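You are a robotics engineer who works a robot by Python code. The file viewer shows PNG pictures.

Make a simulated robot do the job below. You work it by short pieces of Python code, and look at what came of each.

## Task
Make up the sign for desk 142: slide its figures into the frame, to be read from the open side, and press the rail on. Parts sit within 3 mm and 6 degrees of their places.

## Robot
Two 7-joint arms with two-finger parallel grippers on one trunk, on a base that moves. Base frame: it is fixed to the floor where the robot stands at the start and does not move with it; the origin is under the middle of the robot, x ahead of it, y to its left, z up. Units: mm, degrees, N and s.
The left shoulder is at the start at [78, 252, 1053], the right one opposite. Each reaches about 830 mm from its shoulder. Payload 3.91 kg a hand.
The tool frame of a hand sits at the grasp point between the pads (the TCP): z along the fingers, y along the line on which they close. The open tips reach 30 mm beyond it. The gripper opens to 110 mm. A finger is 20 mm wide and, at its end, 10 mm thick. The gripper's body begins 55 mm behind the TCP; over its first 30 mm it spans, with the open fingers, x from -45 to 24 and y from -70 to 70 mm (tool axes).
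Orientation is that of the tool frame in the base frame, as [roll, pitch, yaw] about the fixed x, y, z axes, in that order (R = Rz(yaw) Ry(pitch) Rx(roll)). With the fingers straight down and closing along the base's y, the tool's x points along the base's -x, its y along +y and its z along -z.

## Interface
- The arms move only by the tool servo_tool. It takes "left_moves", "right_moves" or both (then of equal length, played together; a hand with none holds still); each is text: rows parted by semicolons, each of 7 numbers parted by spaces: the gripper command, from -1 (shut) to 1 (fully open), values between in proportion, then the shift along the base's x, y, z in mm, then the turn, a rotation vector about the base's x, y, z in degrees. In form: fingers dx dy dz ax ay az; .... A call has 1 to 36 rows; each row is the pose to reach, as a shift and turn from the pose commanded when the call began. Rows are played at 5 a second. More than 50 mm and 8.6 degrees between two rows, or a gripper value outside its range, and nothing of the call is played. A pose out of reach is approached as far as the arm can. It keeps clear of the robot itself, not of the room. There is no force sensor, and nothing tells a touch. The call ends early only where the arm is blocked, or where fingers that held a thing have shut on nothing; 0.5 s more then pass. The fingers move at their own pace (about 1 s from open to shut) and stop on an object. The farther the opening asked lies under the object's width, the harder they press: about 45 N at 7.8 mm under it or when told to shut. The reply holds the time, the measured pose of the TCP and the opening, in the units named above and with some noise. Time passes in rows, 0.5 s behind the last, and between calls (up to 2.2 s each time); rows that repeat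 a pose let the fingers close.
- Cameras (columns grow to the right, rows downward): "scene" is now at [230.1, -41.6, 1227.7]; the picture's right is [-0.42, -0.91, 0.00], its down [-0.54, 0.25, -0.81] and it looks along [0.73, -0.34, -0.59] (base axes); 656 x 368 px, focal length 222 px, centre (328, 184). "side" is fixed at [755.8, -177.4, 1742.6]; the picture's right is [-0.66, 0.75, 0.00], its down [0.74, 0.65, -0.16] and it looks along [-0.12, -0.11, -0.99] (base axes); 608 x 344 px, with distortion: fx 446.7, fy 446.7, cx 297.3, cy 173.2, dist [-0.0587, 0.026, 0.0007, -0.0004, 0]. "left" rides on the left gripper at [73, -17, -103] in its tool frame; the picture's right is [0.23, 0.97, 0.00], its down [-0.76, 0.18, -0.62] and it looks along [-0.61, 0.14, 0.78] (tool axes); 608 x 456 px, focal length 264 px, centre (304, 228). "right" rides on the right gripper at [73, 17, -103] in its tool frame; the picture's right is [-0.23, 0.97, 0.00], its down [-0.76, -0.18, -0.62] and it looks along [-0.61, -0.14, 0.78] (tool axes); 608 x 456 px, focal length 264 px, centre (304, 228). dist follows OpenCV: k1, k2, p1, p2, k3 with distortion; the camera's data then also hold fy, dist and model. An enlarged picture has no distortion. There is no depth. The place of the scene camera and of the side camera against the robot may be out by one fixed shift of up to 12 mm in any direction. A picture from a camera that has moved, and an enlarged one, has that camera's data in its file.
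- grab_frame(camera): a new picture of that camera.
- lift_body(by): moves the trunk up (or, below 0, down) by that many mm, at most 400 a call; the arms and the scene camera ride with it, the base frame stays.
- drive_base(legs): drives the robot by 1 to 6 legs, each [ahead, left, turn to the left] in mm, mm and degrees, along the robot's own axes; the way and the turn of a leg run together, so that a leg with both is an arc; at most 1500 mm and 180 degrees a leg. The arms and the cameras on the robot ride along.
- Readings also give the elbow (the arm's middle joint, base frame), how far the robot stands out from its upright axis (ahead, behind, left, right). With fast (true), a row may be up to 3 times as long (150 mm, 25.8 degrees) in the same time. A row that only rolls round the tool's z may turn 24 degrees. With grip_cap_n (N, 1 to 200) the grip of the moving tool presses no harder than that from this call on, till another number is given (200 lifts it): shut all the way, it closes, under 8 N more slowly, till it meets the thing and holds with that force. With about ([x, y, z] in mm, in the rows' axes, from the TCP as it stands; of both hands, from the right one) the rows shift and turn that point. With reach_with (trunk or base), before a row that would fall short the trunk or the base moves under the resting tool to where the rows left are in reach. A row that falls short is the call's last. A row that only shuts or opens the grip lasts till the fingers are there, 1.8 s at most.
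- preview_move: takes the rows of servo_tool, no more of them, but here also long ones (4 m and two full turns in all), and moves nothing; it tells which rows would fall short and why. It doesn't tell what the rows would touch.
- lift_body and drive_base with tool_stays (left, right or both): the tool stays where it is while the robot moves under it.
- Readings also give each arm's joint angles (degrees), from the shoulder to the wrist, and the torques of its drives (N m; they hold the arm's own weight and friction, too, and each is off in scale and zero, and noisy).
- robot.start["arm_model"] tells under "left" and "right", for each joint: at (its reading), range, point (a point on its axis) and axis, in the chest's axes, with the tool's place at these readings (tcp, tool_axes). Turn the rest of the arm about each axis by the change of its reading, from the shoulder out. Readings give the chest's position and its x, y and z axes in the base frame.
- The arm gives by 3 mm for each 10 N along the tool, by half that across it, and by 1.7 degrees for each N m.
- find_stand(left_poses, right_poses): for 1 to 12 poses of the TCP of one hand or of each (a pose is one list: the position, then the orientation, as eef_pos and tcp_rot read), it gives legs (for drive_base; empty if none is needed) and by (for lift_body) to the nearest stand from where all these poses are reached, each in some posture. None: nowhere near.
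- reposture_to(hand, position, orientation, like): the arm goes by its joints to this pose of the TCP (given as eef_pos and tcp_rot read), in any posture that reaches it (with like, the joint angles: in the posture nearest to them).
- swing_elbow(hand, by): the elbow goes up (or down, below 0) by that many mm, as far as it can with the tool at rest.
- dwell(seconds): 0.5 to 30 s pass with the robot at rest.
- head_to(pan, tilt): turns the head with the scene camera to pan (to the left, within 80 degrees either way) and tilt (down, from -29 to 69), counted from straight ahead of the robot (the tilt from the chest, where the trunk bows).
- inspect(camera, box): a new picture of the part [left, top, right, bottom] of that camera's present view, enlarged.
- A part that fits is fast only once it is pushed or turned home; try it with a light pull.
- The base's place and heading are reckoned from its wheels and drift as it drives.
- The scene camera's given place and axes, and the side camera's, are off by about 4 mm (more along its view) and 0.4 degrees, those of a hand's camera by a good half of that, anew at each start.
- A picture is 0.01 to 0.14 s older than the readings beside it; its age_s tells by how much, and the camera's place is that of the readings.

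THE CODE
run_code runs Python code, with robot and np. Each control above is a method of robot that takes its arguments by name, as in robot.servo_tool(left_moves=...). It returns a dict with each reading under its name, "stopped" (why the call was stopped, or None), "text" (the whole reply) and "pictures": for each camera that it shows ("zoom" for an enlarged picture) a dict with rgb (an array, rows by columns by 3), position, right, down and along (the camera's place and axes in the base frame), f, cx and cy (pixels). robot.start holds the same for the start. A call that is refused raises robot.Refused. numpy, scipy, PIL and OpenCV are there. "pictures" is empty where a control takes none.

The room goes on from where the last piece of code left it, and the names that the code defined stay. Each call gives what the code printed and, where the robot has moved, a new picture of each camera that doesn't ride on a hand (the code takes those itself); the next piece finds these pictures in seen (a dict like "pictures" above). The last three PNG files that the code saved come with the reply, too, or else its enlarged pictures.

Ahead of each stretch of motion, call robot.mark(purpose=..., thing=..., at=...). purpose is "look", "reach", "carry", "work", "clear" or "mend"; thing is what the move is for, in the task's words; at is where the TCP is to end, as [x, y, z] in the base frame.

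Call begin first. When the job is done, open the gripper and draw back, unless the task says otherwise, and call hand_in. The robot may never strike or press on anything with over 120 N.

Request:
begin()

```text
The code runs in /workdir/runs/start0.
time_s: 0.0
left_eef_pos: [482.9, -25.3, 1050.7]
left_tcp_rot: [-180.0, 0.0, -179.9]
left_finger_gap: 110.2
left_joint angles: [130.4, 3.2, -66.0, 81.2, 94.2, -115.2, 80.6]
left_joint torques: [17.22, 1.71, 7.21, 1.24, -0.09, -0.09, -0.06]
left_elbow: [407.3, 242.6, 1110.4]
right_eef_pos: [389.9, -339.5, 1076.3]
right_tcp_rot: [-180.0, 0.1, -180.0]
right_finger_gap: 109.9
right_joint angles: [23.7, 125.3, 30.6, 116.8, 129.2, -89.2, 39.1]
right_joint torques: [8.35, 8.49, 5.97, -4.63, 0.12, 0.0, -0.05]
right_elbow: [136.5, -514.4, 1251.0]
trunk travel left (down, up): [-315.0, 199.0]
robot x, y, heading: [0.4, 0.1, -0.1]
stands out: [530.0, 313.0, 320.0, 596.0]
chest position: [61.9, -0.4, 1062.3]
chest axes: [[0.8404, 0.0, -0.542], [0.0, 1.0, 0.0], [0.542, 0.0, 0.8404]]
head pan, tilt: [-25.1, 36.3]
at 0 s; pictures: scene, side
```

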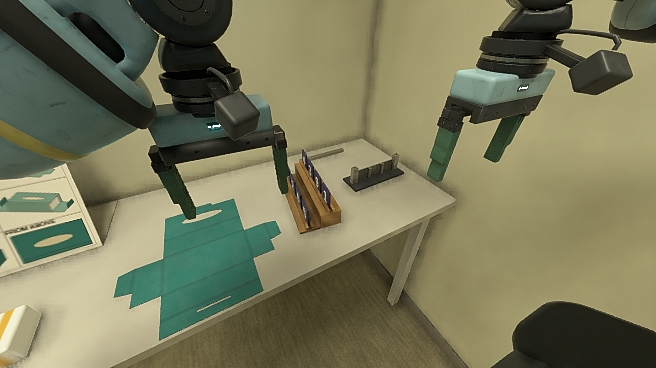

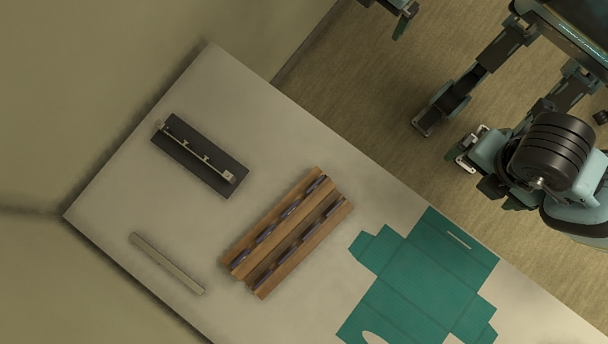

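```python
from PIL import Image
import json
def sv(p,name): Image.fromarray(np.asarray(p['rgb']).astype('uint8')).save(name)
print(robot.start.keys())
print({k:{a:(b if a!='rgb' else b.shape) for a,b in v.items()} for k,v in robot.start['pictures'].items()})
z1=robot.inspect(camera='scene',box=[270,135,420,245])['pictures']['zoom']
z2=robot.inspect(camera='side',box=[135,100,265,210])['pictures']['zoom']
z3=robot.inspect(camera='side',box=[205,155,365,310])['pictures']['zoom']
print({a:(b if a!='rgb' else b.shape) for a,b in z1.items()})
print(robot.start['arm_model'])
```

```text
dict_keys(['stopped', 'text', 'time_s', 'left_eef_pos', 'left_tcp_rot', 'left_finger_gap', 'left_joint angles', 'left_joint torques', 'left_elbow', 'right_eef_pos', 'right_tcp_rot', 'right_finger_gap', 'right_joint angles', 'right_joint torques', 'right_elbow', 'trunk travel left (down, up)', 'robot x, y, heading', 'stands out', 'chest position', 'chest axes', 'head pan, tilt', 'pictures', 'arm_model'])
{'scene': {'position': array([ 230.1,  -41.6, 1227.7]), 'right': array([-0.4243, -0.9055,  0.    ]), 'down': array([-0.5363,  0.2513, -0.8057]), 'along': array([ 0.7296, -0.3419, -0.5923]), 'f': 222.2, 'cx': 328.0, 'cy': 184.0, 'age_s': 0.044, 'rgb': (368, 656, 3)}, 'right': {'position': array([ 316.9, -321.2, 1178.5]), 'right': array([ 0.2269,  0.9739, -0.0011]), 'down': array([ 0.7604, -0.1764,  0.6251]), 'along': array([ 0.6087, -0.1426, -0.7805]), 'f': 263.6, 'cx': 304.0, 'cy': 228.0, 'age_s': 0.023, 'rgb': (456, 608, 3)}, 'left': {'position': array([ 410. ,  -43.1, 1154. ]), 'right': array([-2.291e-01,  9.734e-01,  3.000e-04]), 'down': array([0.7619, 0.1791, 0.6225]), 'along': array([ 0.6059,  0.1429, -0.7826]), 'f': 263.6, 'cx': 304.0, 'cy': 228.0, 'age_s': 0.048, 'rgb': (456, 608, 3)}, 'side':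 {'position': array([ 755.8, -177.4, 1742.6]), 'right': array([-0.6599,  0.7513,  0.    ]), 'down': array([ 0.7414,  0.6511, -0.1626]), 'along': array([-0.1221, -0.1073, -0.9867]), 'f': 446.7, 'cx': 297.3, 'cy': 173.2, 'fy': 446.7, 'dist': array([-0.0587,  0.026 ,  0.0007, -0.0004,  0.    ]), 'model': 'radial', 'age_s': 0.025, 'rgb': (344, 608, 3)}}
{'position': array([ 230.1,  -41.6, 1227.7]), 'right': array([-0.4243, -0.9055,  0.    ]), 'down': array([-0.5363,  0.2513, -0.8057]), 'along': array([ 0.7296, -0.3419, -0.5923]), 'f': 743.5, 'cx': 271.1, 'cy': 163.9, 'age_s': 0.044, 'rgb': (368, 656, 3)}
{'left': {'at': [130.36, 3.22, -66.01, 81.15, 94.24, -115.17, 80.58], 'range': [[-66.0, 170.0], [-23.0, 147.0], [-147.0, 147.0], [2.0, 144.0], [-164.0, 164.0], [-115.0, 115.0], [-172.0, 172.0]], 'point': [[20.0, 182.0, 0.0], [20.0, 252.0, 0.0], [96.0, 257.6, 64.5], [266.5, 243.3, 225.5], [279.8, 161.5, 286.1], [258.0, -25.0, 377.7], [287.7, -25.0, 331.5]], 'axis': [[0.0, -1.0, 0.0], [-0.6475, 0.0, 0.762], [-0.7608, -0.0562, -0.6465], [0.609, -0.406, -0.6814], [0.1045, 0.8927, -0.4384], [-0.8291, -0.1652, -0.5341], [-0.5415, -0.0001, 0.8407]], 'slides': [False, False, False, False, False, False, False], 'tcp': [360.9, -25.0, 218.0], 'tool_axes': [[-0.8407, -0.0015, -0.5415], [-0.0013, 1.0, -0.0007], [0.5415, 0.0001, -0.8407]]}, 'right': {'at': [23.75, 125.31, 30.62, 116.83, 129.24, -89.25, 39.14], 'range': [[-66.0, 170.0], [-23.0, 147.0], [-147.0, 147.0], [2.0, 144.0], [-164.0, 164.0], [-115.0, 115.0], [-172.0, 172.0]], 'point': [[20.0, -182.0, 0.0], [20.0, -252.0, 0.0], [-3.2, -333.5, 52.8], [-38.8, -514.8, 197.9], [28.1, -470.6, 262.2], [165.6, -338.8, 347.8], [195.5, -338.8, 301.6]], 'axis': [[0.0, -1.0, 0.0], [-0.9153, 0.0, -0.4027], [-0.2327, -0.8161, 0.529], [-0.749, 0.4974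, 0.4377], [0.6586, 0.631, 0.41], [0.5298, -0.7757, 0.3429], [0.543, -0.0004, -0.8397]], 'slides': [False, False, False, False, False, False, False], 'tcp': [268.8, -338.8, 188.3], 'tool_axes': [[-0.8397, 0.0002, -0.543], [0.0004, 1.0, -0.0002], [0.543, -0.0004, -0.8397]]}}
at 0 s; pictures: 002_zoom.png, 003_zoom.png, 004_zoom.png
```

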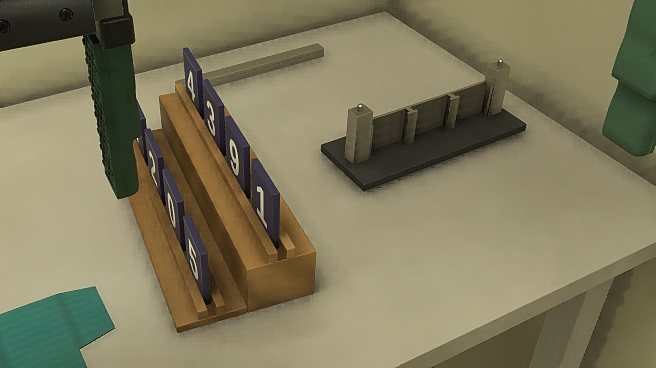

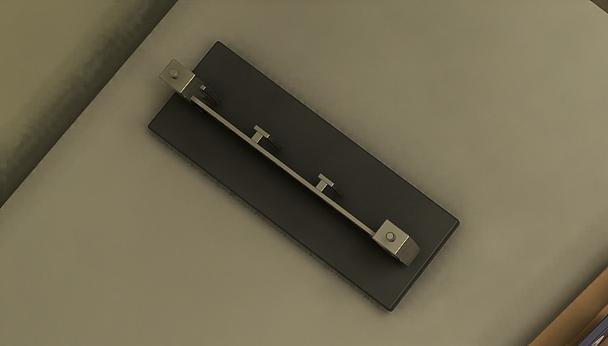

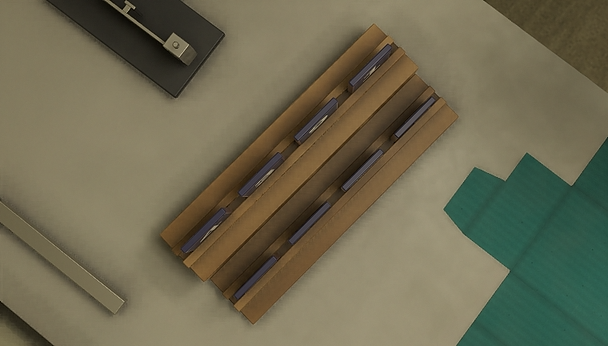

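```python
Z={}
Z['s_frame']=robot.inspect(camera='scene',box=[338,148,410,196])['pictures']['zoom']
Z['s_rack']=robot.inspect(camera='scene',box=[270,145,360,237])['pictures']['zoom']
Z['s_rail']=robot.inspect(camera='side',box=[120,222,216,304])['pictures']['zoom']
```

```text
at 0 s; pictures: 005_zoom.png, 006_zoom.png, 007_zoom.png
```

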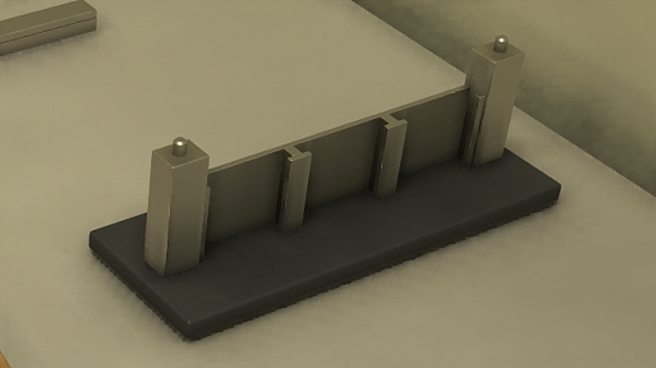

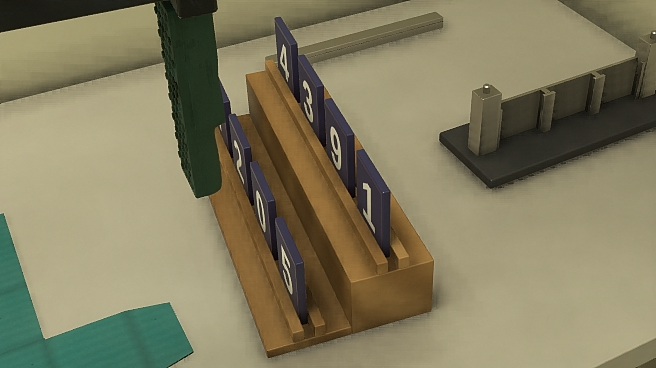

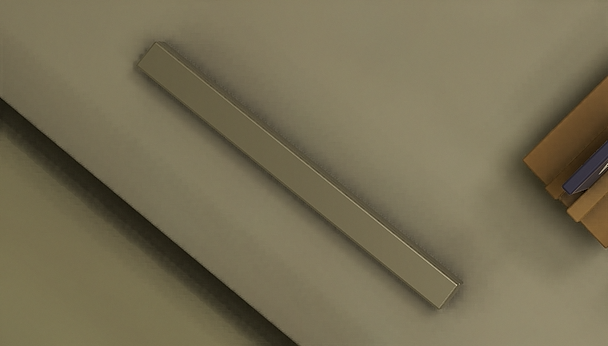

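```python
L0=robot.grab_frame(camera='left')['pictures']['left']; R0=robot.grab_frame(camera='right')['pictures']['right']
sv(L0,'L0.png'); sv(R0,'R0.png')
```

```text
at 0 s; pictures: L0.png, R0.png
```

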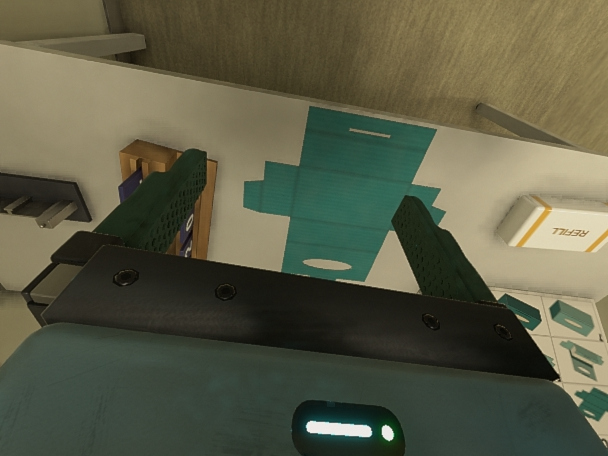

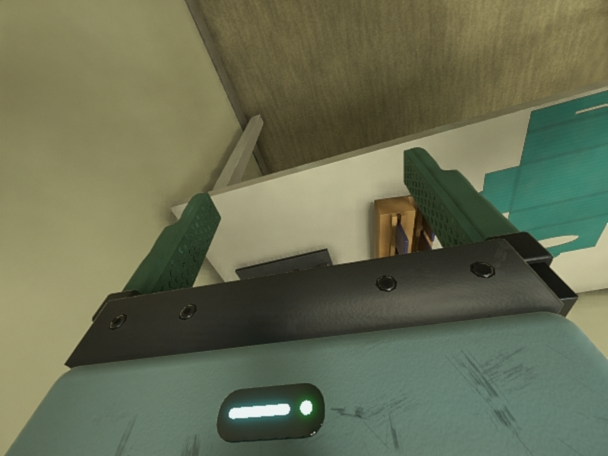

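```python
import cv2
from scipy.spatial.transform import Rotation as Rot
np.set_printoptions(precision=1,suppress=True,linewidth=160)
def ray(p,u,v):
    x=(u-p['cx'])/p['f']; y=(v-p['cy'])/p.get('fy',p['f'])
    if 'dist' in p and p['dist'] is not None:
        q=cv2.undistortPoints(np.array([[[x,y]]],float),np.eye(3),np.array(p['dist'],float))[0,0]; x,y=q
    d=np.array(p['along'])+x*np.array(p['right'])+y*np.array(p['down'])
    return np.array(p['position'],float),d/np.linalg.norm(d)
def proj(p,P):
    d=np.atleast_2d(P)-p['position']; z=d@p['along']
    return np.squeeze(np.stack([p['cx']+p['f']*(d@p['right'])/z,p['cy']+p['f']*(d@p['down'])/z],-1))
def tri(*obs):
    A=np.zeros((3,3));b=np.zeros(3);rs=[]
    for p,u,v in obs:
        o,d=ray(p,u,v);M=np.eye(3)-np.outer(d,d);A+=M;b+=M@o;rs.append((o,M))
    X=np.linalg.solve(A,b)
    return X,np.array([np.linalg.norm(M@(X-o)) for o,M in rs])
def onz(p,u,v,z):
    o,d=ray(p,u,v);return o+d*(z-o[2])/d[2]
sf=Z['s_frame'];sr=Z['s_rack']
print('pinL',tri((sf,180,141),(z2,390,237)))
print('pinR',tri((sf,501,38),(z2,174,73)))
print('base near left',tri((sf,189,323),(z2,459,221)))
print('base near right',tri((sf,561,183),(z2,219,41)))
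print('base far left',tri((sf,90,232),(z2,391,311)))
print('rack top near right',tri((sr,434,260),(z3,374,25)))
print('rack low near left',tri((sr,267,351),(z3,459,116)))
print('rail right end',tri((sr,440,14),(Z['s_rail'],148,53)))
print('1 top near',tri((sr,388,191),(z3,389,46)),'far',tri((sr,359,149),(z3,351,85)))
print('4 top near',tri((sr,295,44),(z3,222,210)),'far',tri((sr,277,17),(z3,183,249)))
print('5 top near',tri((sr,301,262),(z3,435,100)),'far',tri((sr,279,219),(z3,397,137)))
print('2 top near',tri((sr,247,148),(z3,329,205)),'far',tri((sr,231,114),(z3,291,241)))
```

```text
pinL (array([ 743.1, -377.3,  851.7]), array([0.8, 0.8]))
pinR (array([ 757.3, -557.9,  852.1]), array([2., 2.]))
base near left (array([ 702.3, -362.9,  788.9]), array([1., 1.]))
base near right (array([ 719.6, -577. ,  789.6]), array([2.1, 2.1]))
base far left (array([ 779.3, -356.5,  788.6]), array([0.3, 0.3]))
rack top near right (array([ 605. , -256.6,  826.2]), array([0.1, 0.1]))
rack low near left (array([ 611.8, -139.9,  786.9]), array([0.1, 0.1]))
rail right end (array([ 971.7, -460. ,  790.6]), array([0.5, 0.5]))
1 top near (array([ 619.7, -229.6,  882.7]), array([0.1, 0.1])) far (array([ 667.9, -231.7,  882.8]), array([0.3, 0.3]))
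4 top near (array([ 821.9, -244.3,  881. ]), array([0., 0.])) far (array([ 868.1, -246.5,  882.8]), array([0.6, 0.6]))
5 top near (array([ 623.1, -169.3,  843.4]), array([1.5, 1.5])) far (array([ 671.5, -172.7,  840.4]), array([0.8, 0.8]))
2 top near (array([ 758.1, -178.9,  840.7]), array([0.8, 0.8])) far (array([ 804.5, -182.4,  842.2]), array([0.3, 0.3]))
at 0 s; pictures: none, as the robot has not moved
```

```python
def zoom(cam,cx,cy,k=6):
    W,H={'side':(608,344),'scene':(656,368),'left':(608,456),'right':(608,456)}[cam]
    w=W/k;h=H/k
    l=min(max(cx-w/2,0),W-w);t=min(max(cy-h/2,0),H-h)
    return robot.inspect(camera=cam,box=[int(round(l)),int(round(t)),int(round(l+w)),int(round(t+h))])['pictures']['zoom']
def big(p,name,s=2,box=None,gamma=0.7,grid=50):
    im=np.asarray(p['rgb']).astype('uint8')
    if box is None: box=[0,0,im.shape[1],im.shape[0]]
    l,t,r,b=box
    im=(255*(im[t:b,l:r]/255.)**gamma).astype('uint8')
    im=cv2.resize(im,None,fx=s,fy=s,interpolation=cv2.INTER_CUBIC)
    im=np.ascontiguousarray(im)
    if grid:
        for u in range((l//grid+1)*grid,r,grid):
            x=int((u-l+.5)*s); cv2.line(im,(x,0),(x,8),(255,255,0),1); cv2.putText(im,str(u),(x-12,20),0,0.4,(255,255,0),1)
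        for v in range((t//grid+1)*grid,b,grid):
            y=int((v-t+.5)*s); cv2.line(im,(0,y),(8,y),(255,255,0),1); cv2.putText(im,str(v),(10,y+4),0,0.4,(255,255,0),1)
    Image.fromarray(im).save(name); return im
Z['d_fL']=zoom('side',215,168); Z['d_fR']=zoom('side',180,138); Z['d_1']=zoom('side',305,195)
big(Z['d_fL'],'a.png');big(Z['d_fR'],'b.png');big(Z['d_1'],'c.png');
```

```text
at 0 s; pictures: a.png, b.png, c.png
```

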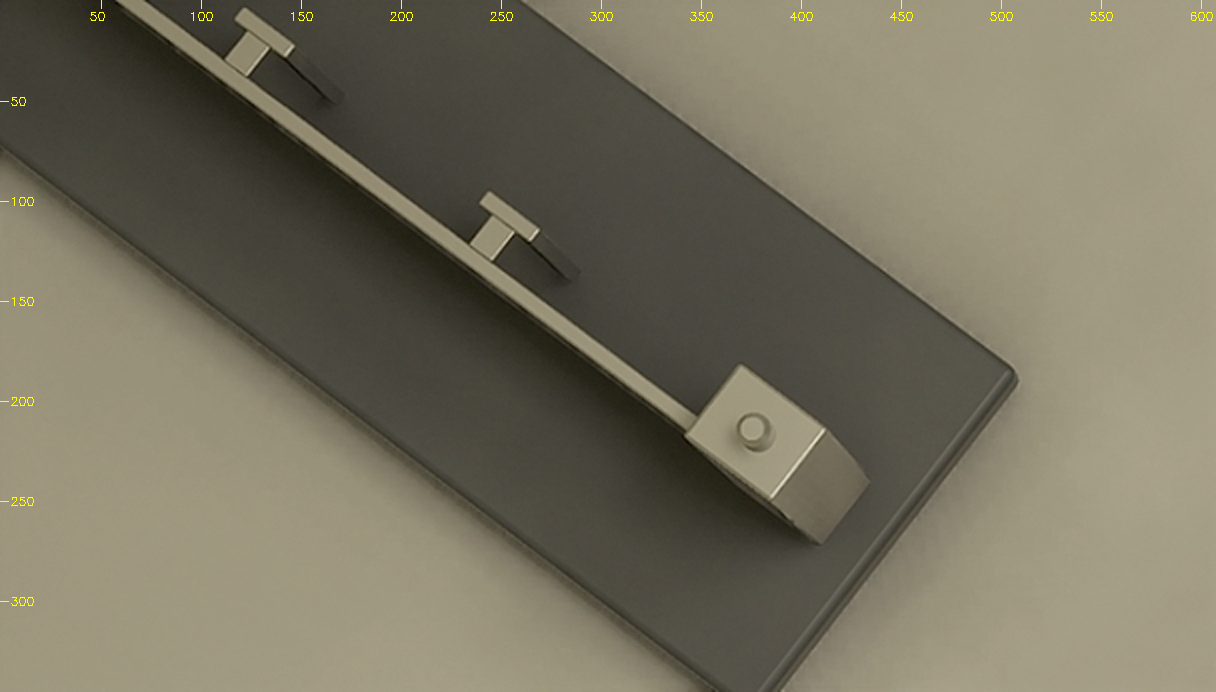

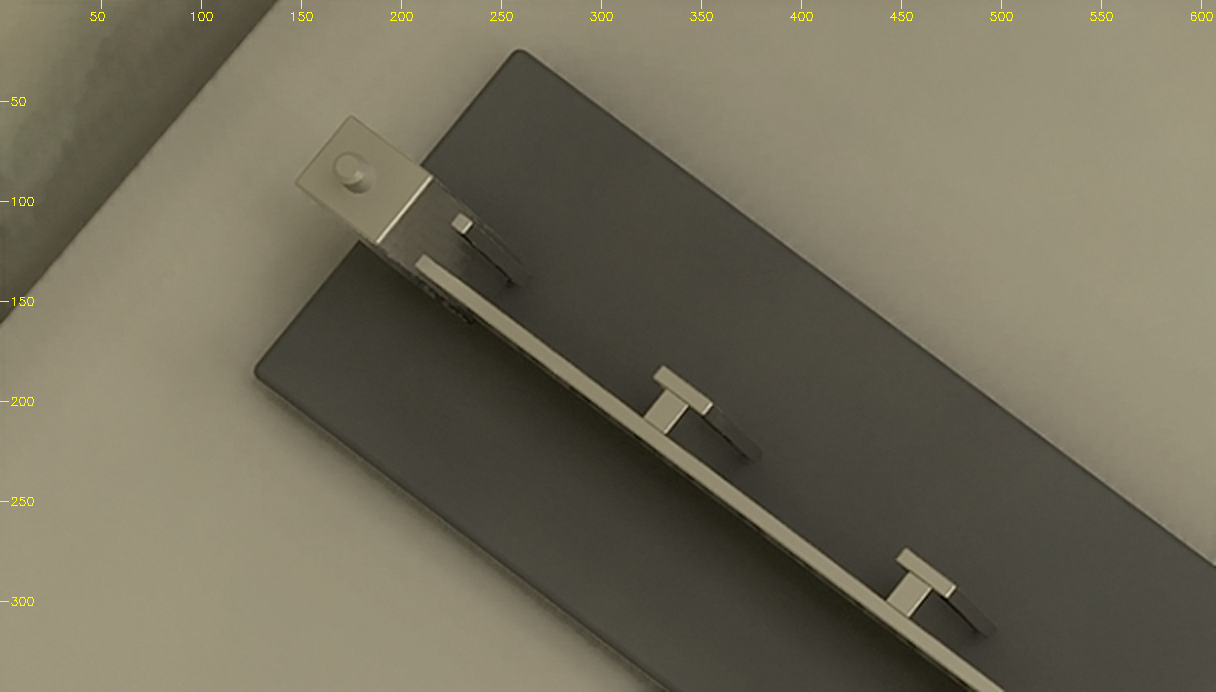

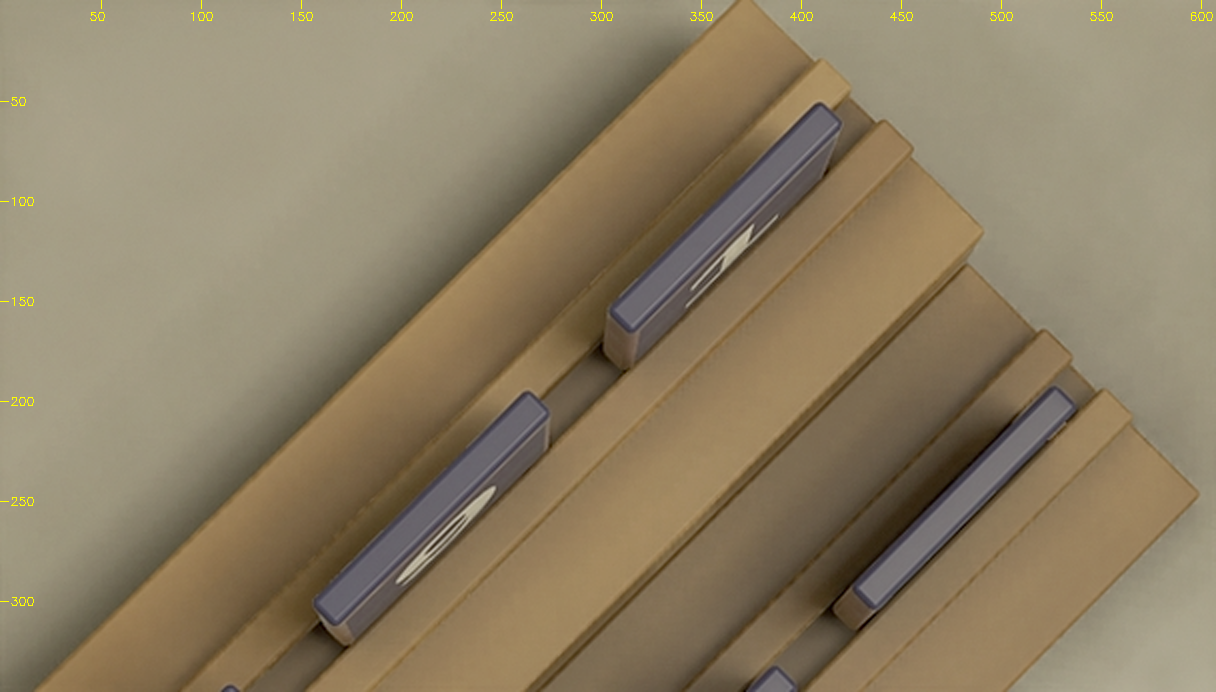

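```python
a=Z['d_fL'];b=Z['d_fR'];c=Z['d_1']
h=lambda x,y:(x/2-.25,y/2-.25)
print('T1 flange',tri((sf,301,154),(a,*h(510,216))))
print('T2 flange',tri((sf,398,122),(b,*h(683,390))))
print('postL top corner near-left',tri((sf,169,166),(a,*h(826,429))),'bottom',tri((sf,165,275),(a,*h(870,481))))
zt=832
for n,p,q in [('T1 flange',a,[(488,191),(540,230),(531,241),(480,202)]),('T1 web',a,[(470,244),(492,261),(514,232),(492,214)]),('wallR',b,[(424,254),(416,266),(453,225),(465,235),(473,222)]),('T2 web',b,[(643,416),(666,433),(688,405),(666,388)]),('T1 web b',b,[(887,599),(909,616),(931,588)])]:
    print(n,[onz(p,*h(*k),zt)[:2] for k in q])
print('postL',[onz(a,*h(*k),846)[:2] for k in [(741,364),(826,429),(771,500),(685,435)]])
print('postR',[onz(b,*h(*k),846)[:2] for k in [(351,115),(433,177),(378,243),(295,182)]])
print('tile1',[onz(c,*h(*k),882)[:2] for k in [(820,101),(843,123),(632,334),(608,311)]])
print('tile5',[onz(c,*h(*k),842)[:2] for k in [(1056,386),(1078,407),(873,611),(851,589)]])
print('rack slot',[onz(c,*h(*k),834)[:2] for k in [(822,58),(851,88),(884,120),(913,149)]])
print('wall at table',onz(b,*h(278,0),779),onz(b,*h(0,325),779))
r=Z['s_rail']
print('rail',[onz(r,*k,791)[:2] for k in [(157,42),(138,65),(439,308),(458,285)]])
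poses=[[644,-231,895,180,0,176],[845,-245,895,180,0,176],[845,-245,960,180,0,176],[781,-181,855,180,0,176],[781,-181,990,180,0,176],[746,-415,860,180,0,-85.5],[754,-521,860,180,0,-85.5],[754,-521,940,180,0,-85.5],[960,-362,812,180,0,-88],[960,-362,900,180,0,-88]]
print(robot.find_stand(right_poses=poses)['text'])
print(robot.find_stand(right_poses=poses[:8])['text'])
```

```text
T1 flange (array([ 742.7, -440.8,  828.6]), array([1.2, 1.2]))
T2 flange (array([ 747.3, -496.3,  828.2]), array([1.4, 1.4]))
postL top corner near-left (array([ 734.6, -368.7,  846.8]), array([1.9, 1.9])) bottom (array([ 734.4, -369.5,  790.4]), array([0.7, 0.7]))
T1 flange [array([ 741.4, -447. ]), array([ 740.5, -435.3]), array([ 743. , -435.2]), array([ 743.8, -446.7])]
T1 web [array([ 750.4, -442.8]), array([ 750.1, -437.9]), array([ 743.8, -438.5]), array([ 744. , -443.6])]
wallR [array([ 759.1, -548.2]), array([ 761.7, -547.7]), array([ 751.9, -548. ]), array([ 751.8, -545.1]), array([ 749.1, -545.7])]
T2 web [array([ 754.8, -498.3]), array([ 754.3, -493.1]), array([ 748.1, -493.7]), array([ 748.4, -498.8])]
T1 web b [array([ 750.3, -443. ]), array([ 750., -438.]), array([ 743.7, -438.6])]
postL [array([ 735.1, -389.3]), array([ 733.8, -370.7]), array([ 749. , -369.4]), array([ 750.5, -388.1])]
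postR [array([ 749.4, -569.8]), array([ 748., -551.]), array([ 763., -550.]), array([ 764.7, -568.7])]
tile1 [array([ 618.3, -232. ]), array([ 618.6, -226.8]), array([ 667.6, -229.9]), array([ 667.4, -235.3])]
tile5 [array([ 622.6, -172.3]), array([ 622.9, -167.2]), array([ 672.1, -170.8]), array([ 671.8, -176. ])]
rack slot [array([ 604.7, -239.7]), array([ 605.4, -232.5]), array([ 605.9, -224.5]), array([ 606.4, -217.5])]
wall at table [ 741.8 -625.4  779. ] [ 822.  -620.2  779. ]
rail [array([ 964.5, -460.8]), array([ 979.1, -459.9]), array([ 965.3, -262.4]), array([ 950.9, -262.9])]
legs: [[375.0, -225.0, 0.0], [0.0, 0.0, 15.0]]
by: 100.0
legs: [[300.0, 0.0, 0.0]]
by: 0.0
at 0 s; pictures: scene, side
```

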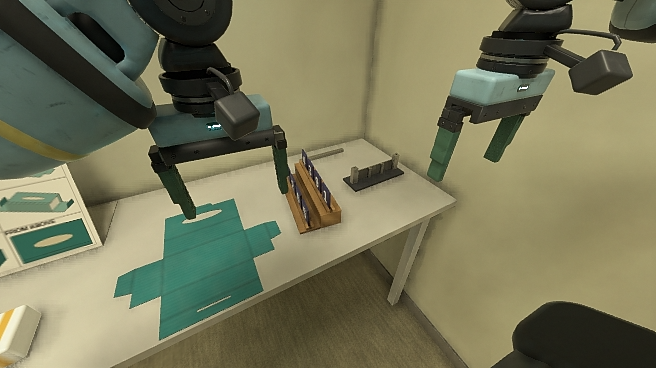

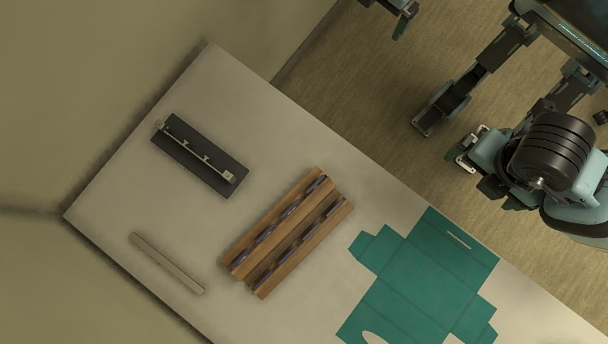

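```python
from scipy.optimize import least_squares
AM=robot.start['arm_model']
def fk(q,side='right',chest=None):
    m=AM[side];T=np.eye(4);pts=[]
    for i in range(7):
        p=np.array(m['point'][i]);ax=np.array(m['axis'][i]);ax/=np.linalg.norm(ax)
        pts.append(T[:3,:3]@p+T[:3,3])
        R=Rot.from_rotvec(ax*np.radians(q[i]-m['at'][i])).as_matrix()
        A=np.eye(4);A[:3,:3]=R;A[:3,3]=p-R@p;T=T@A
    P=T[:3,:3]@np.array(m['tcp'])+T[:3,3];R=T[:3,:3]@np.array(m['tool_axes']).T
    cp,cR=chest
    return cp+cR@P,cR@R,np.array([cp+cR@p for p in pts])
S=robot.start
ch0=(np.array(S['chest position']),np.array(S['chest axes']).T)
q0=np.array(S['right_joint angles'])
print(fk(q0,chest=ch0))
def Rm(rpy): return Rot.from_euler('xyz',rpy,degrees=True).as_matrix()
def ik(P,R,qi,chest,side='right'):
    rg=np.array(AM[side]['range'])
    def f(q):
        p,r,_=fk(q,side,chest)
        return np.r_[p-P,300*Rot.from_matrix(r@R.T).as_rotvec(),0.02*(q-qi)]
    s=least_squares(f,np.clip(qi,rg[:,0]+1e-3,rg[:,1]-1e-3),bounds=(rg[:,0],rg[:,1]))
    return s.x,np.linalg.norm(s.fun[:6])
for e in (2,20,40,130,144):
    q=q0.copy();q[3]=e;pp=fk(q,chest=ch0)[2];print(e,np.linalg.norm(pp[5]-pp[1]))
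for dx,dy in [(300,0),(330,0),(330,40)]:
    ch=(ch0[0]+[dx,dy,0],ch0[1]);q=q0.copy();print(dx,dy)
    for p in poses:
        q,e=ik(np.array(p[:3]),Rm(p[3:]),q,ch);print(p,q,round(e,1),fk(q,chest=ch)[2][3])
t=robot.inspect(camera='side',box=[340,0,608,200])
```

```text
(array([ 390.2, -339.3, 1074.6]), array([[-1.,  0.,  0.],
       [ 0.,  1., -0.],
       [-0., -0., -1.]]), array([[  78.7, -182.4, 1051.5],
       [  78.7, -252.4, 1051.5],
       [  87.9, -333.9, 1108.4],
       [ 136.7, -515.2, 1249.5],
       [ 227.8, -471.1, 1267.3],
       [ 389.9, -339.4, 1264.6],
       [ 390. , -339.4, 1209.5]]))
2 640.9245110420636
20 640.6844265256876
40 621.9588162278893
130 325.66495813894414
144 255.9824201738346
300 0
[644, -231, 895, 180, 0, 176] [  0.5 137.4  32.4 141.6 109.5 -54.8  75.8] 0.0 [ 536.9 -466.  1254. ]
[845, -245, 895, 180, 0, 176] [-19.9 146.5  41.   97.5 120.2 -63.6  47.3] 0.0 [ 622.1 -419.6 1208. ]
[845, -245, 960, 180, 0, 176] [-14.3 146.1  43.7  95.1 124.6 -71.5  44.9] 0.0 [ 604.6 -420.6 1231.4]
[781, -181, 855, 180, 0, 176] [-25.7 147.   48.7 111.9 108.4 -60.8  68.4] 0.0 [ 637.6 -414.8 1186.6]
[781, -181, 990, 180, 0, 176] [-14.  144.8  56.9 107.3 121.9 -76.7  61.9] 0.0 [ 598.8 -423.9 1235.5]
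[746, -415, 860, 180, 0, -85.5] [-17.9 106.9  43.8 113.5  96.6 -78.4 -59.2] 0.0 [ 482.7 -564.9 1108.5]
[754, -521, 860, 180, 0, -85.5] [-16.4 100.1  43.2  99.   95.6 -82.7 -78.5] 0.0 [ 452.6 -576.4 1086.3]
[754, -521, 940, 180, 0, -85.5] [ -8.8 101.2  47.6  97.3  99.  -94.2 -79. ] 0.0 [ 451.3 -574.6 1102.7]
[960, -362, 812, 180, 0, -88] [-48.2 145.7  58.6  55.9 111.7 -73.  -75.7] 0.0 [ 667.1 -418.6 1081. ]
[960, -362, 900, 180, 0, -88] [-40.  145.3  59.7  56.2 113.2 -81.7 -75.9] 0.0 [ 658.7 -420.4 1122.4]
330 0
[644, -231, 895, 180, 0, 176] [ -5.1 130.7  40.9 144.  107.5 -63.1  79.9] 14.7 [ 569.2 -491.9 1220.4]
[845, -245, 895, 180, 0, 176] [-20.7 140.7  46.  105.  113.8 -66.6  53.8] 0.0 [ 639.2 -446.5 1196. ]
[845, -245, 960, 180, 0, 176] [-14.9 140.4  49.  102.6 119.2 -74.3  51.2] 0.0 [ 622.3 -447.4 1218.9]
[781, -181, 855, 180, 0, 176] [-22.5 146.3  46.3 118.6 107.3 -58.3  72.8] 0.0 [ 658.3 -418.9 1198.7]
[781, -181, 990, 180, 0, 176] [-10.4 143.1  55.5 113.8 122.7 -74.9  65.1] 0.0 [ 613.8 -432.3 1244.6]
[746, -415, 860, 180, 0, -85.5] [-13.6 101.3  41.5 119.6  94.1 -81.4 -57.3] 0.0 [ 485.7 -574.9 1093.6]
[754, -521, 860, 180, 0, -85.5] [-11.7  93.3  42.3 105.   91.7 -87.2 -77.2] 0.0 [ 452.2 -583.5 1063.9]
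[754, -521, 940, 180, 0, -85.5] [ -4.8  95.   47.8 103.3  96.2 -98.9 -77.3] 0.0 [ 455.8 -582.1 1079.5]
[960, -362, 812, 180, 0, -88] [-45.4 139.9  58.1  68.  108.2 -71.4 -69.7] 0.0 [ 677.2 -447.5 1091. ]
[960, -362, 900, 180, 0, -88] [-37.1 139.3  59.7  68.3 110.5 -80.6 -70.1] 0.0 [ 666.8 -449.7 1129.9]
330 40
[644, -231, 895, 180, 0, 176] [ -0.8 120.   35.5 144.  105.1 -69.6  72.2] 14.9 [ 529.5 -491.9 1189.1]
[845, -245, 895, 180, 0, 176] [-19.2 135.7  43.7 104.7 112.6 -67.9  49.1] 0.0 [ 621.3 -430.1 1189.7]
[845, -245, 960, 180, 0, 176] [-13.3 135.6  46.6 102.3 117.9 -75.8  46.6] 0.0 [ 605.5 -429.6 1212. ]
[781, -181, 855, 180, 0, 176] [-21.  139.8  43.8 119.8 105.6 -59.9  68.2] 0.0 [ 637.5 -411.5 1191.8]
[781, -181, 990, 180, 0, 176] [ -8.3 137.4  52.4 115.  121.2 -76.6  60.9] 0.0 [ 594.3 -420.3 1235.9]
[746, -415, 860, 180, 0, -85.5] [-12.   96.6  41.4 115.3  92.7 -84.8 -64.8] 0.0 [ 465.5 -540.8 1076.6]
[754, -521, 860, 180, 0, -85.5] [-10.8  91.9  42.1  98.6  91.2 -88.3 -84.6] 0.0 [ 446.4 -544.4 1058.7]
[754, -521, 940, 180, 0, -85.5] [  -4.2   93.8   47.5   96.9   94.3 -100.   -84.7] 0.0 [ 451.3 -543.1 1074.3]
[960, -362, 812, 180, 0, -88] [-45.9 137.4  57.9  64.5 108.8 -72.1 -75.4] 0.0 [ 668.9 -419.  1087.1]
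[960, -362, 900, 180, 0, -88] [-37.3 136.9  59.2  64.8 110.4 -81.4 -75.7] 0.0 [ 659.2 -420.9 1125.6]
at 0 s; pictures: 016_zoom.png
```

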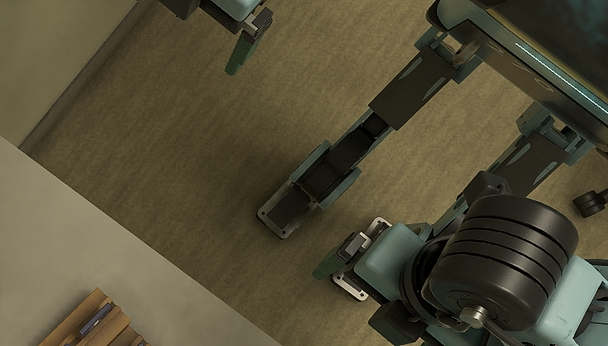

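```python
Z['r0']=zoom('right',330,235,3); Z['l0']=zoom('left',100,185,3)
big(Z['r0'],'a.png');big(Z['l0'],'b.png');
```

```text
at 0 s; pictures: a.png, b.png
```

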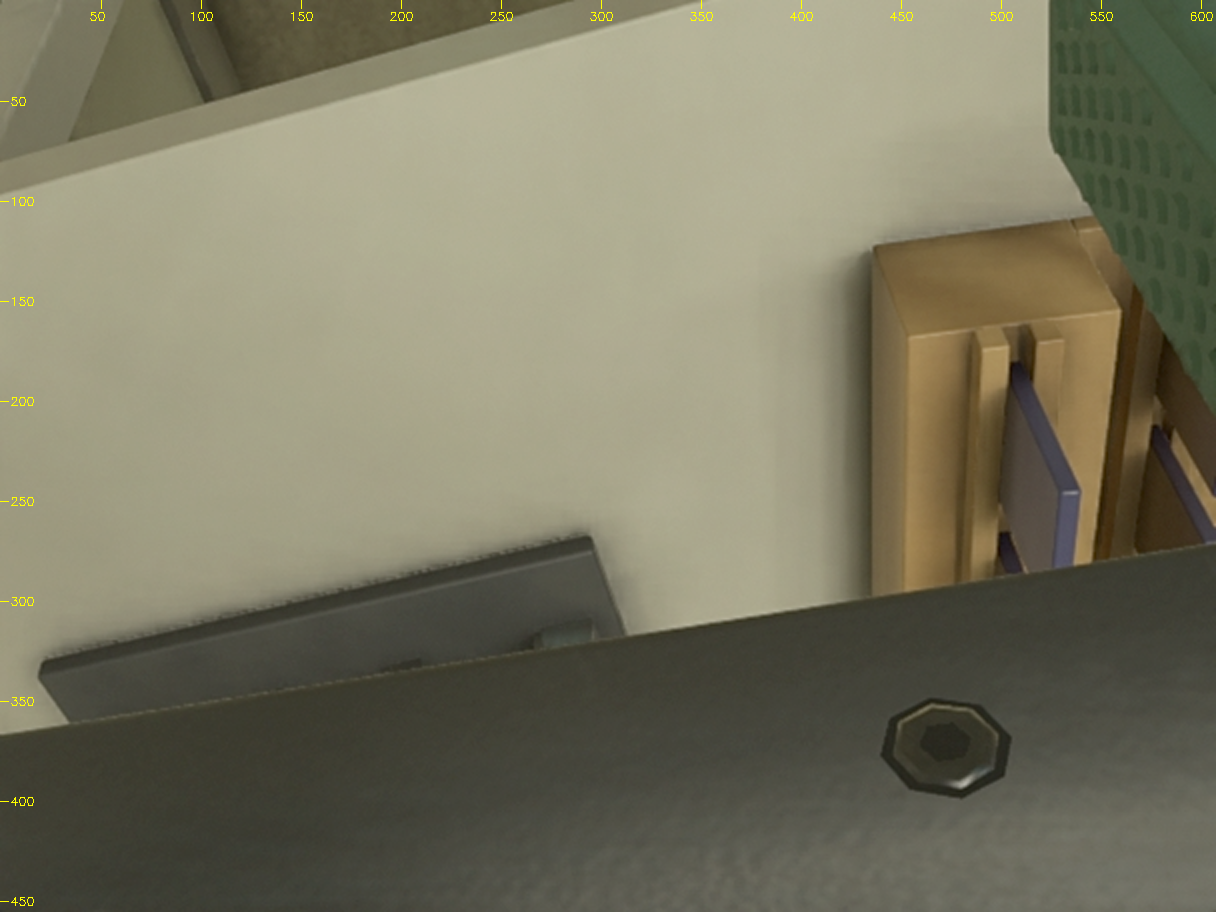

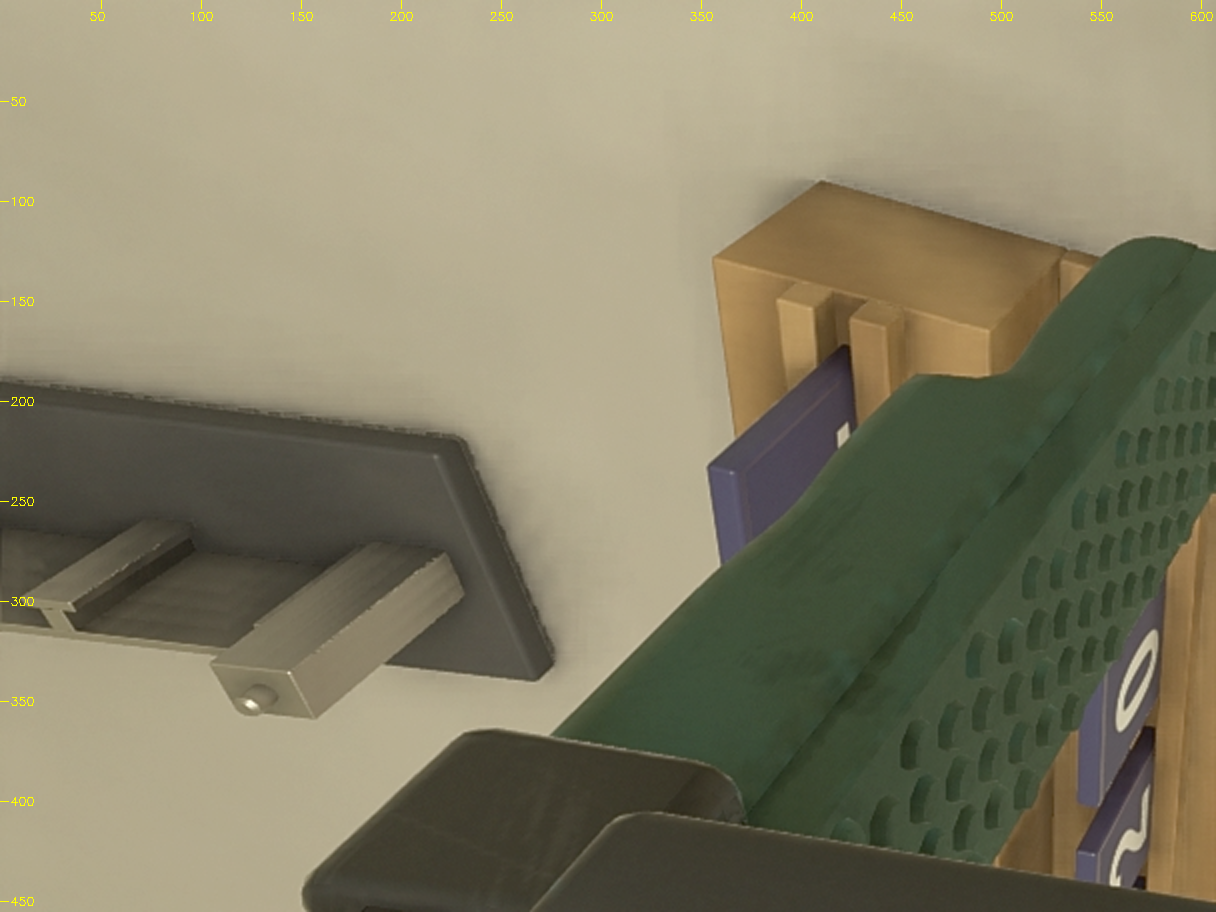

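```python
h=lambda x,y:(x/2-.5,y/2-.5)
r0=Z['r0'];l0=Z['l0']
print('rack corner (605,-256.6,826.2)',tri((r0,*h(908,337)),(l0,*h(713,258))))
print('rack bottom',tri((r0,*h(873,246)),(l0,*h(822,181))))
print('tile1 near top (618.5,-229.4,882)',tri((r0,*h(1069,491)),(l0,*h(721,469))))
print('base near left (702.3,-362.9,789)',tri((r0,*h(596,551)),(l0,*h(440,455))))
```

```text
rack corner (605,-256.6,826.2) (array([ 605.4, -254.8,  810.2]), array([0.2, 0.2]))
rack bottom (array([ 605.9, -254.7,  760.9]), array([0.5, 0.5]))
tile1 near top (618.5,-229.4,882) (array([ 620.8, -226.7,  867.5]), array([0., 0.]))
base near left (702.3,-362.9,789) (array([ 702.4, -359.9,  774.6]), array([0.4, 0.4]))
at 0 s; pictures: none, as the robot has not moved
```

```python
robot.mark(purpose='reach',thing='figure 1',at=[685,-295,1076])
S=robot.drive_base(legs=[[295,45,0]])
print(S['text'])
```

```text
time_s: 2.4
left_eef_pos: [783.2, 19.9, 1050.1]
left_tcp_rot: [-180.0, -0.1, -180.0]
left_finger_gap: 110.2
left_joint angles: [130.4, 3.2, -66.0, 81.2, 94.2, -115.2, 80.6]
left_joint torques: [17.18, 2.1, 7.28, 1.04, -0.05, -0.1, -0.07]
left_elbow: [707.3, 286.7, 1109.7]
right_eef_pos: [688.4, -293.2, 1075.0]
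right_tcp_rot: [-180.0, 0.0, 179.9]
right_finger_gap: 109.9
right_joint angles: [23.8, 125.3, 30.6, 116.8, 129.2, -89.2, 39.1]
right_joint torques: [8.35, 8.63, 6.09, -4.63, 0.14, -0.03, -0.03]
right_elbow: [437.4, -471.6, 1250.7]
trunk travel left (down, up): [-315.0, 199.0]
robot x, y, heading: [296.8, 46.5, -0.0]
stands out: [530.0, 313.0, 320.0, 596.0]
chest position: [361.2, 44.8, 1063.1]
chest axes: [[0.8401, -0.0015, -0.5425], [0.0017, 1.0, -0.0001], [0.5425, -0.0008, 0.8401]]
head pan, tilt: [-25.1, 36.3]
at 2 s; pictures: scene, side
```

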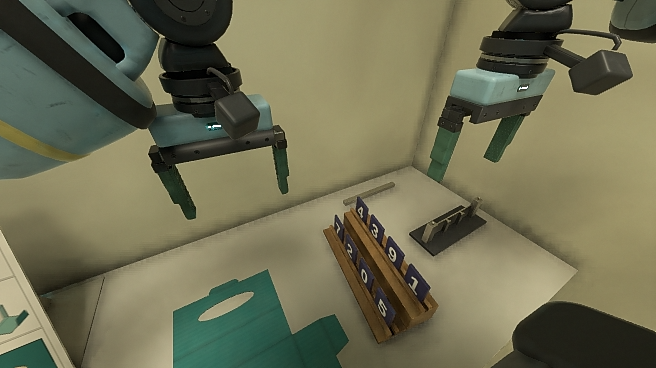

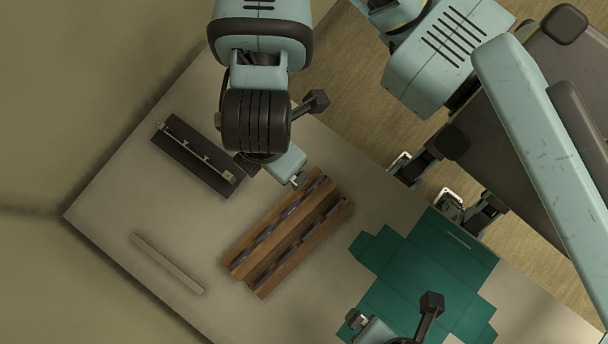

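```python
L1=robot.grab_frame(camera='left')['pictures']['left']; R1=robot.grab_frame(camera='right')['pictures']['right']
big(L1,'a.png',gamma=.8); big(R1,'b.png',gamma=.8)
Z['s1_rack']=zoom('scene',380,265,2.5); big(Z['s1_rack'],'c.png');
```

```text
at 2 s; pictures: a.png, b.png, c.png
```

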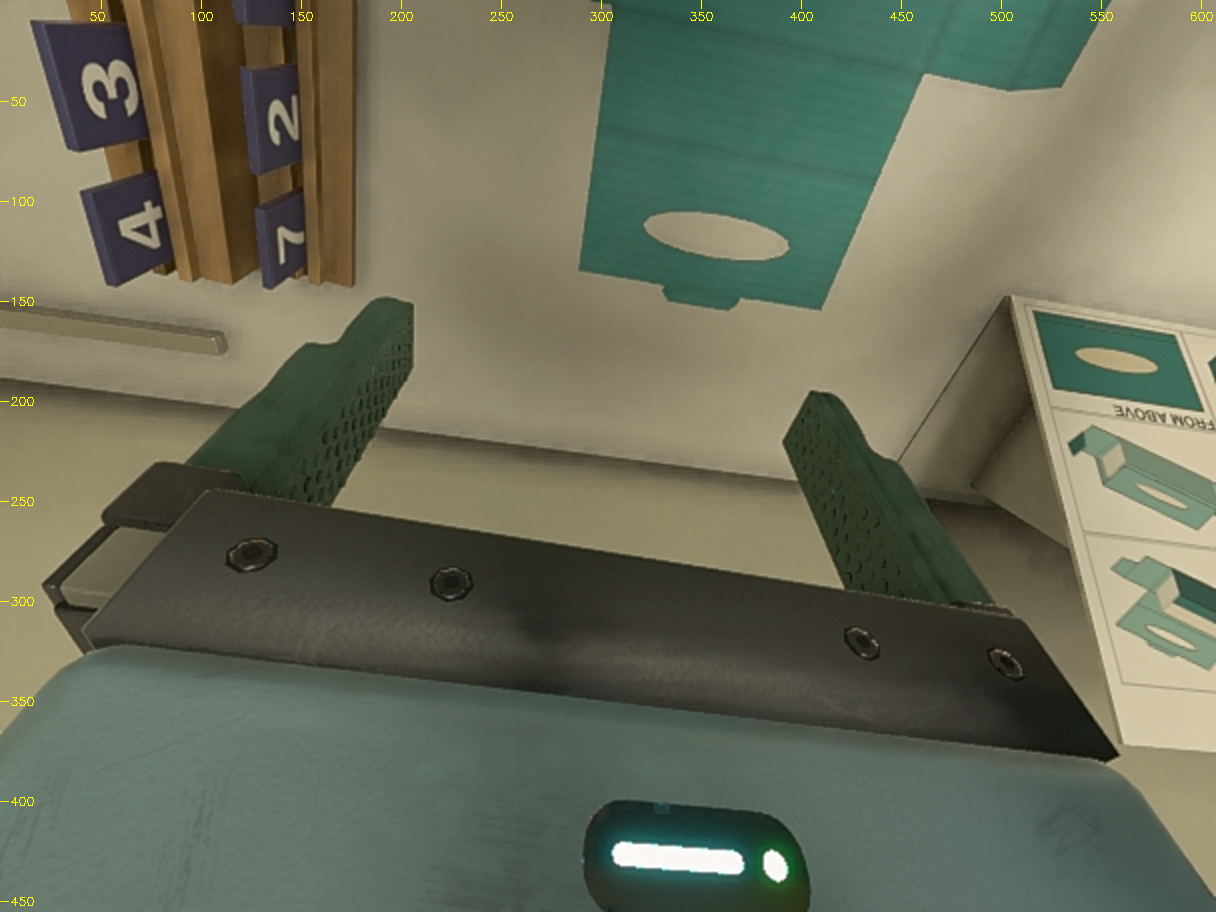

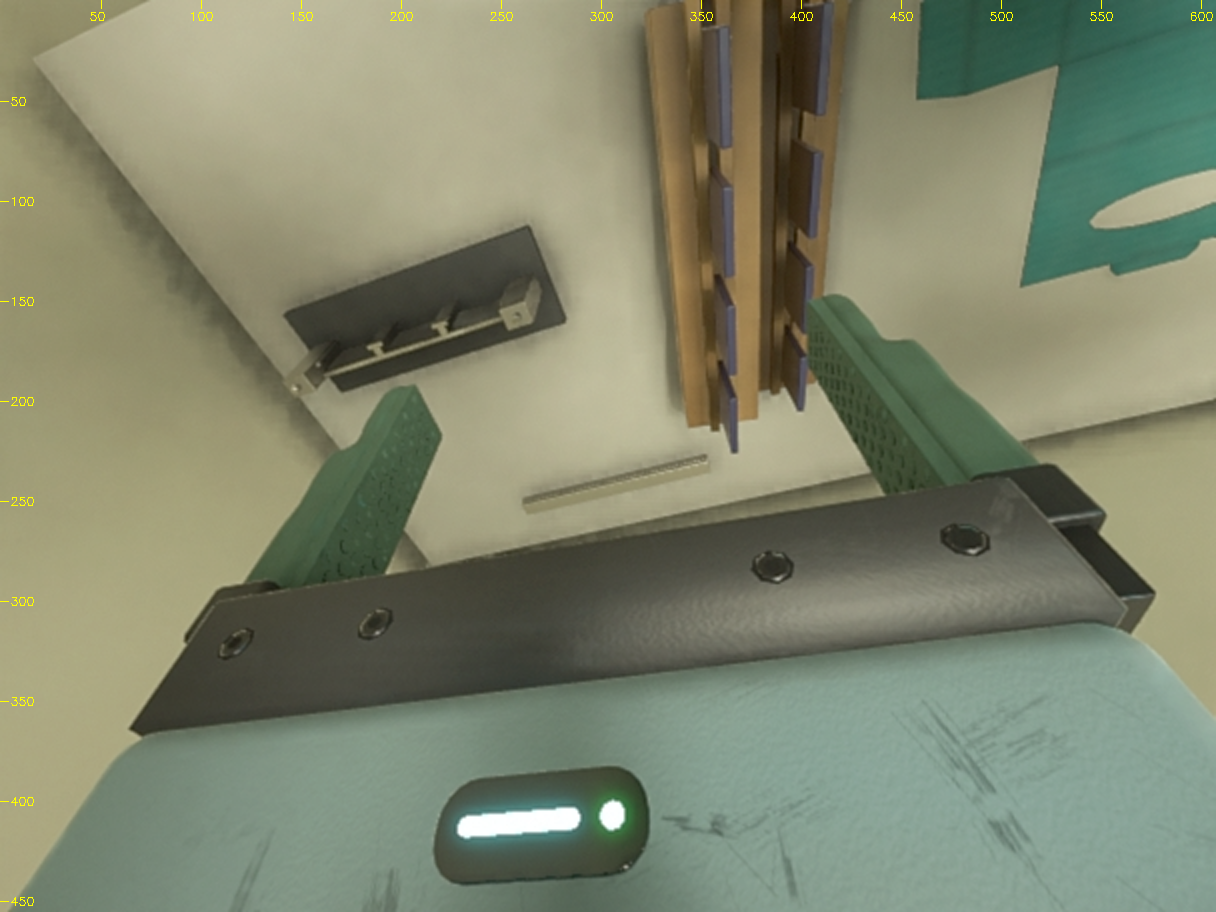

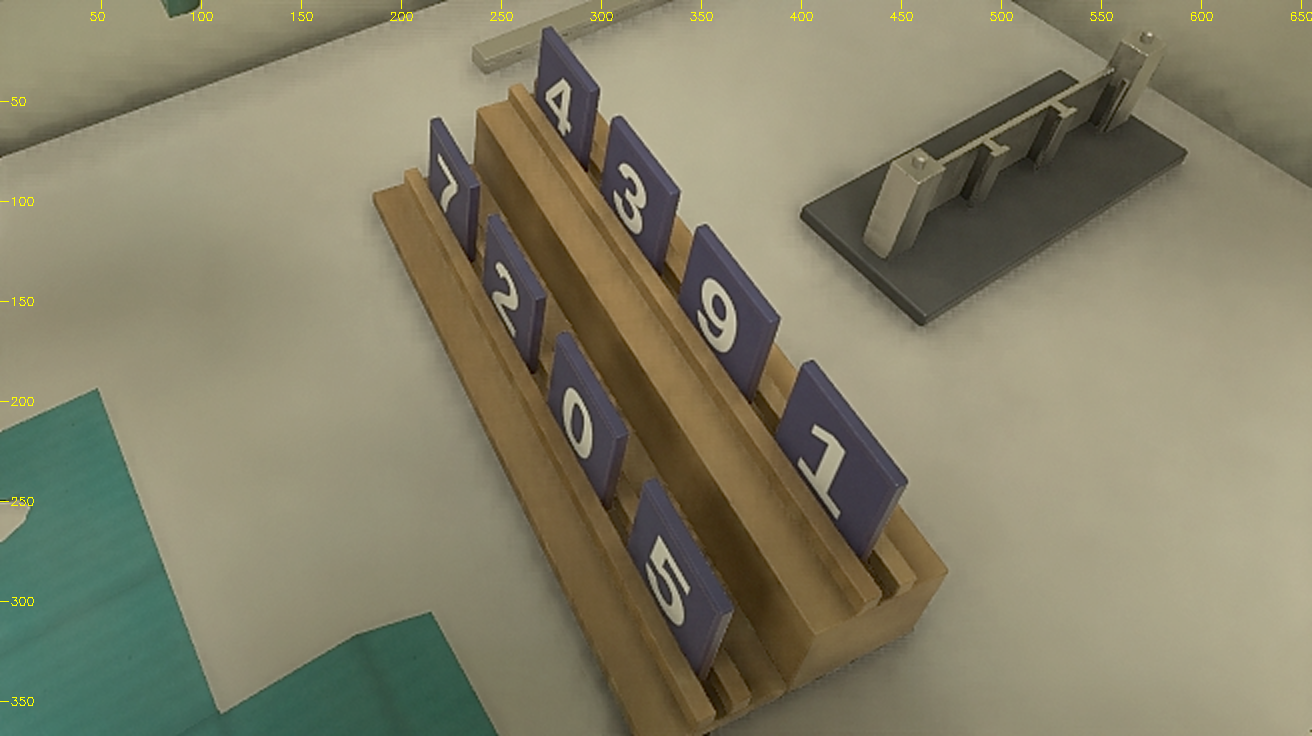

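```python
Z['r1_fL']=zoom('right',243,150,6);Z['r1_fR']=zoom('right',180,172,6);Z['r1_1']=zoom('right',362,42,5)
big(Z['r1_fL'],'a.png');big(Z['r1_fR'],'b.png');big(Z['r1_1'],'c.png')
np.set_printoptions(precision=3)
for k in ['r1_fL','r1_fR','r1_1']: print({a:b for a,b in Z[k].items() if a!='rgb'})
print({a:b for a,b in R1.items() if a!='rgb'})
print(robot.grab_frame(camera='right')['text'])
np.set_printoptions(precision=1)
```

```text
{'position': array([ 615.8, -277. , 1179.1]), 'right': array([0.228, 0.974, 0.001]), 'down': array([ 0.761, -0.179,  0.624]), 'along': array([ 0.608, -0.142, -0.782]), 'f': 1571.4, 'cx': 667.6, 'cy': 692.9, 'age_s': 0.027}
{'position': array([ 615.8, -277. , 1179.1]), 'right': array([0.228, 0.974, 0.001]), 'down': array([ 0.761, -0.179,  0.624]), 'along': array([ 0.608, -0.142, -0.782]), 'f': 1571.4, 'cx': 1043.1, 'cy': 561.8, 'age_s': 0.027}
{'position': array([ 615.8, -277. , 1179.1]), 'right': array([0.228, 0.974, 0.001]), 'down': array([ 0.761, -0.179,  0.624]), 'along': array([ 0.608, -0.142, -0.782]), 'f': 1313.8, 'cx': 15.0, 'cy': 1136.3, 'age_s': 0.027}
{'position': array([ 615.8, -277. , 1179.1]), 'right': array([0.228, 0.974, 0.001]), 'down': array([ 0.761, -0.179,  0.624]), 'along': array([ 0.608, -0.142, -0.782]), 'f': 263.6, 'cx': 304.0, 'cy': 228.0, 'age_s': 0.027}
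taken
at 2 s; pictures: a.png, b.png, c.png
```

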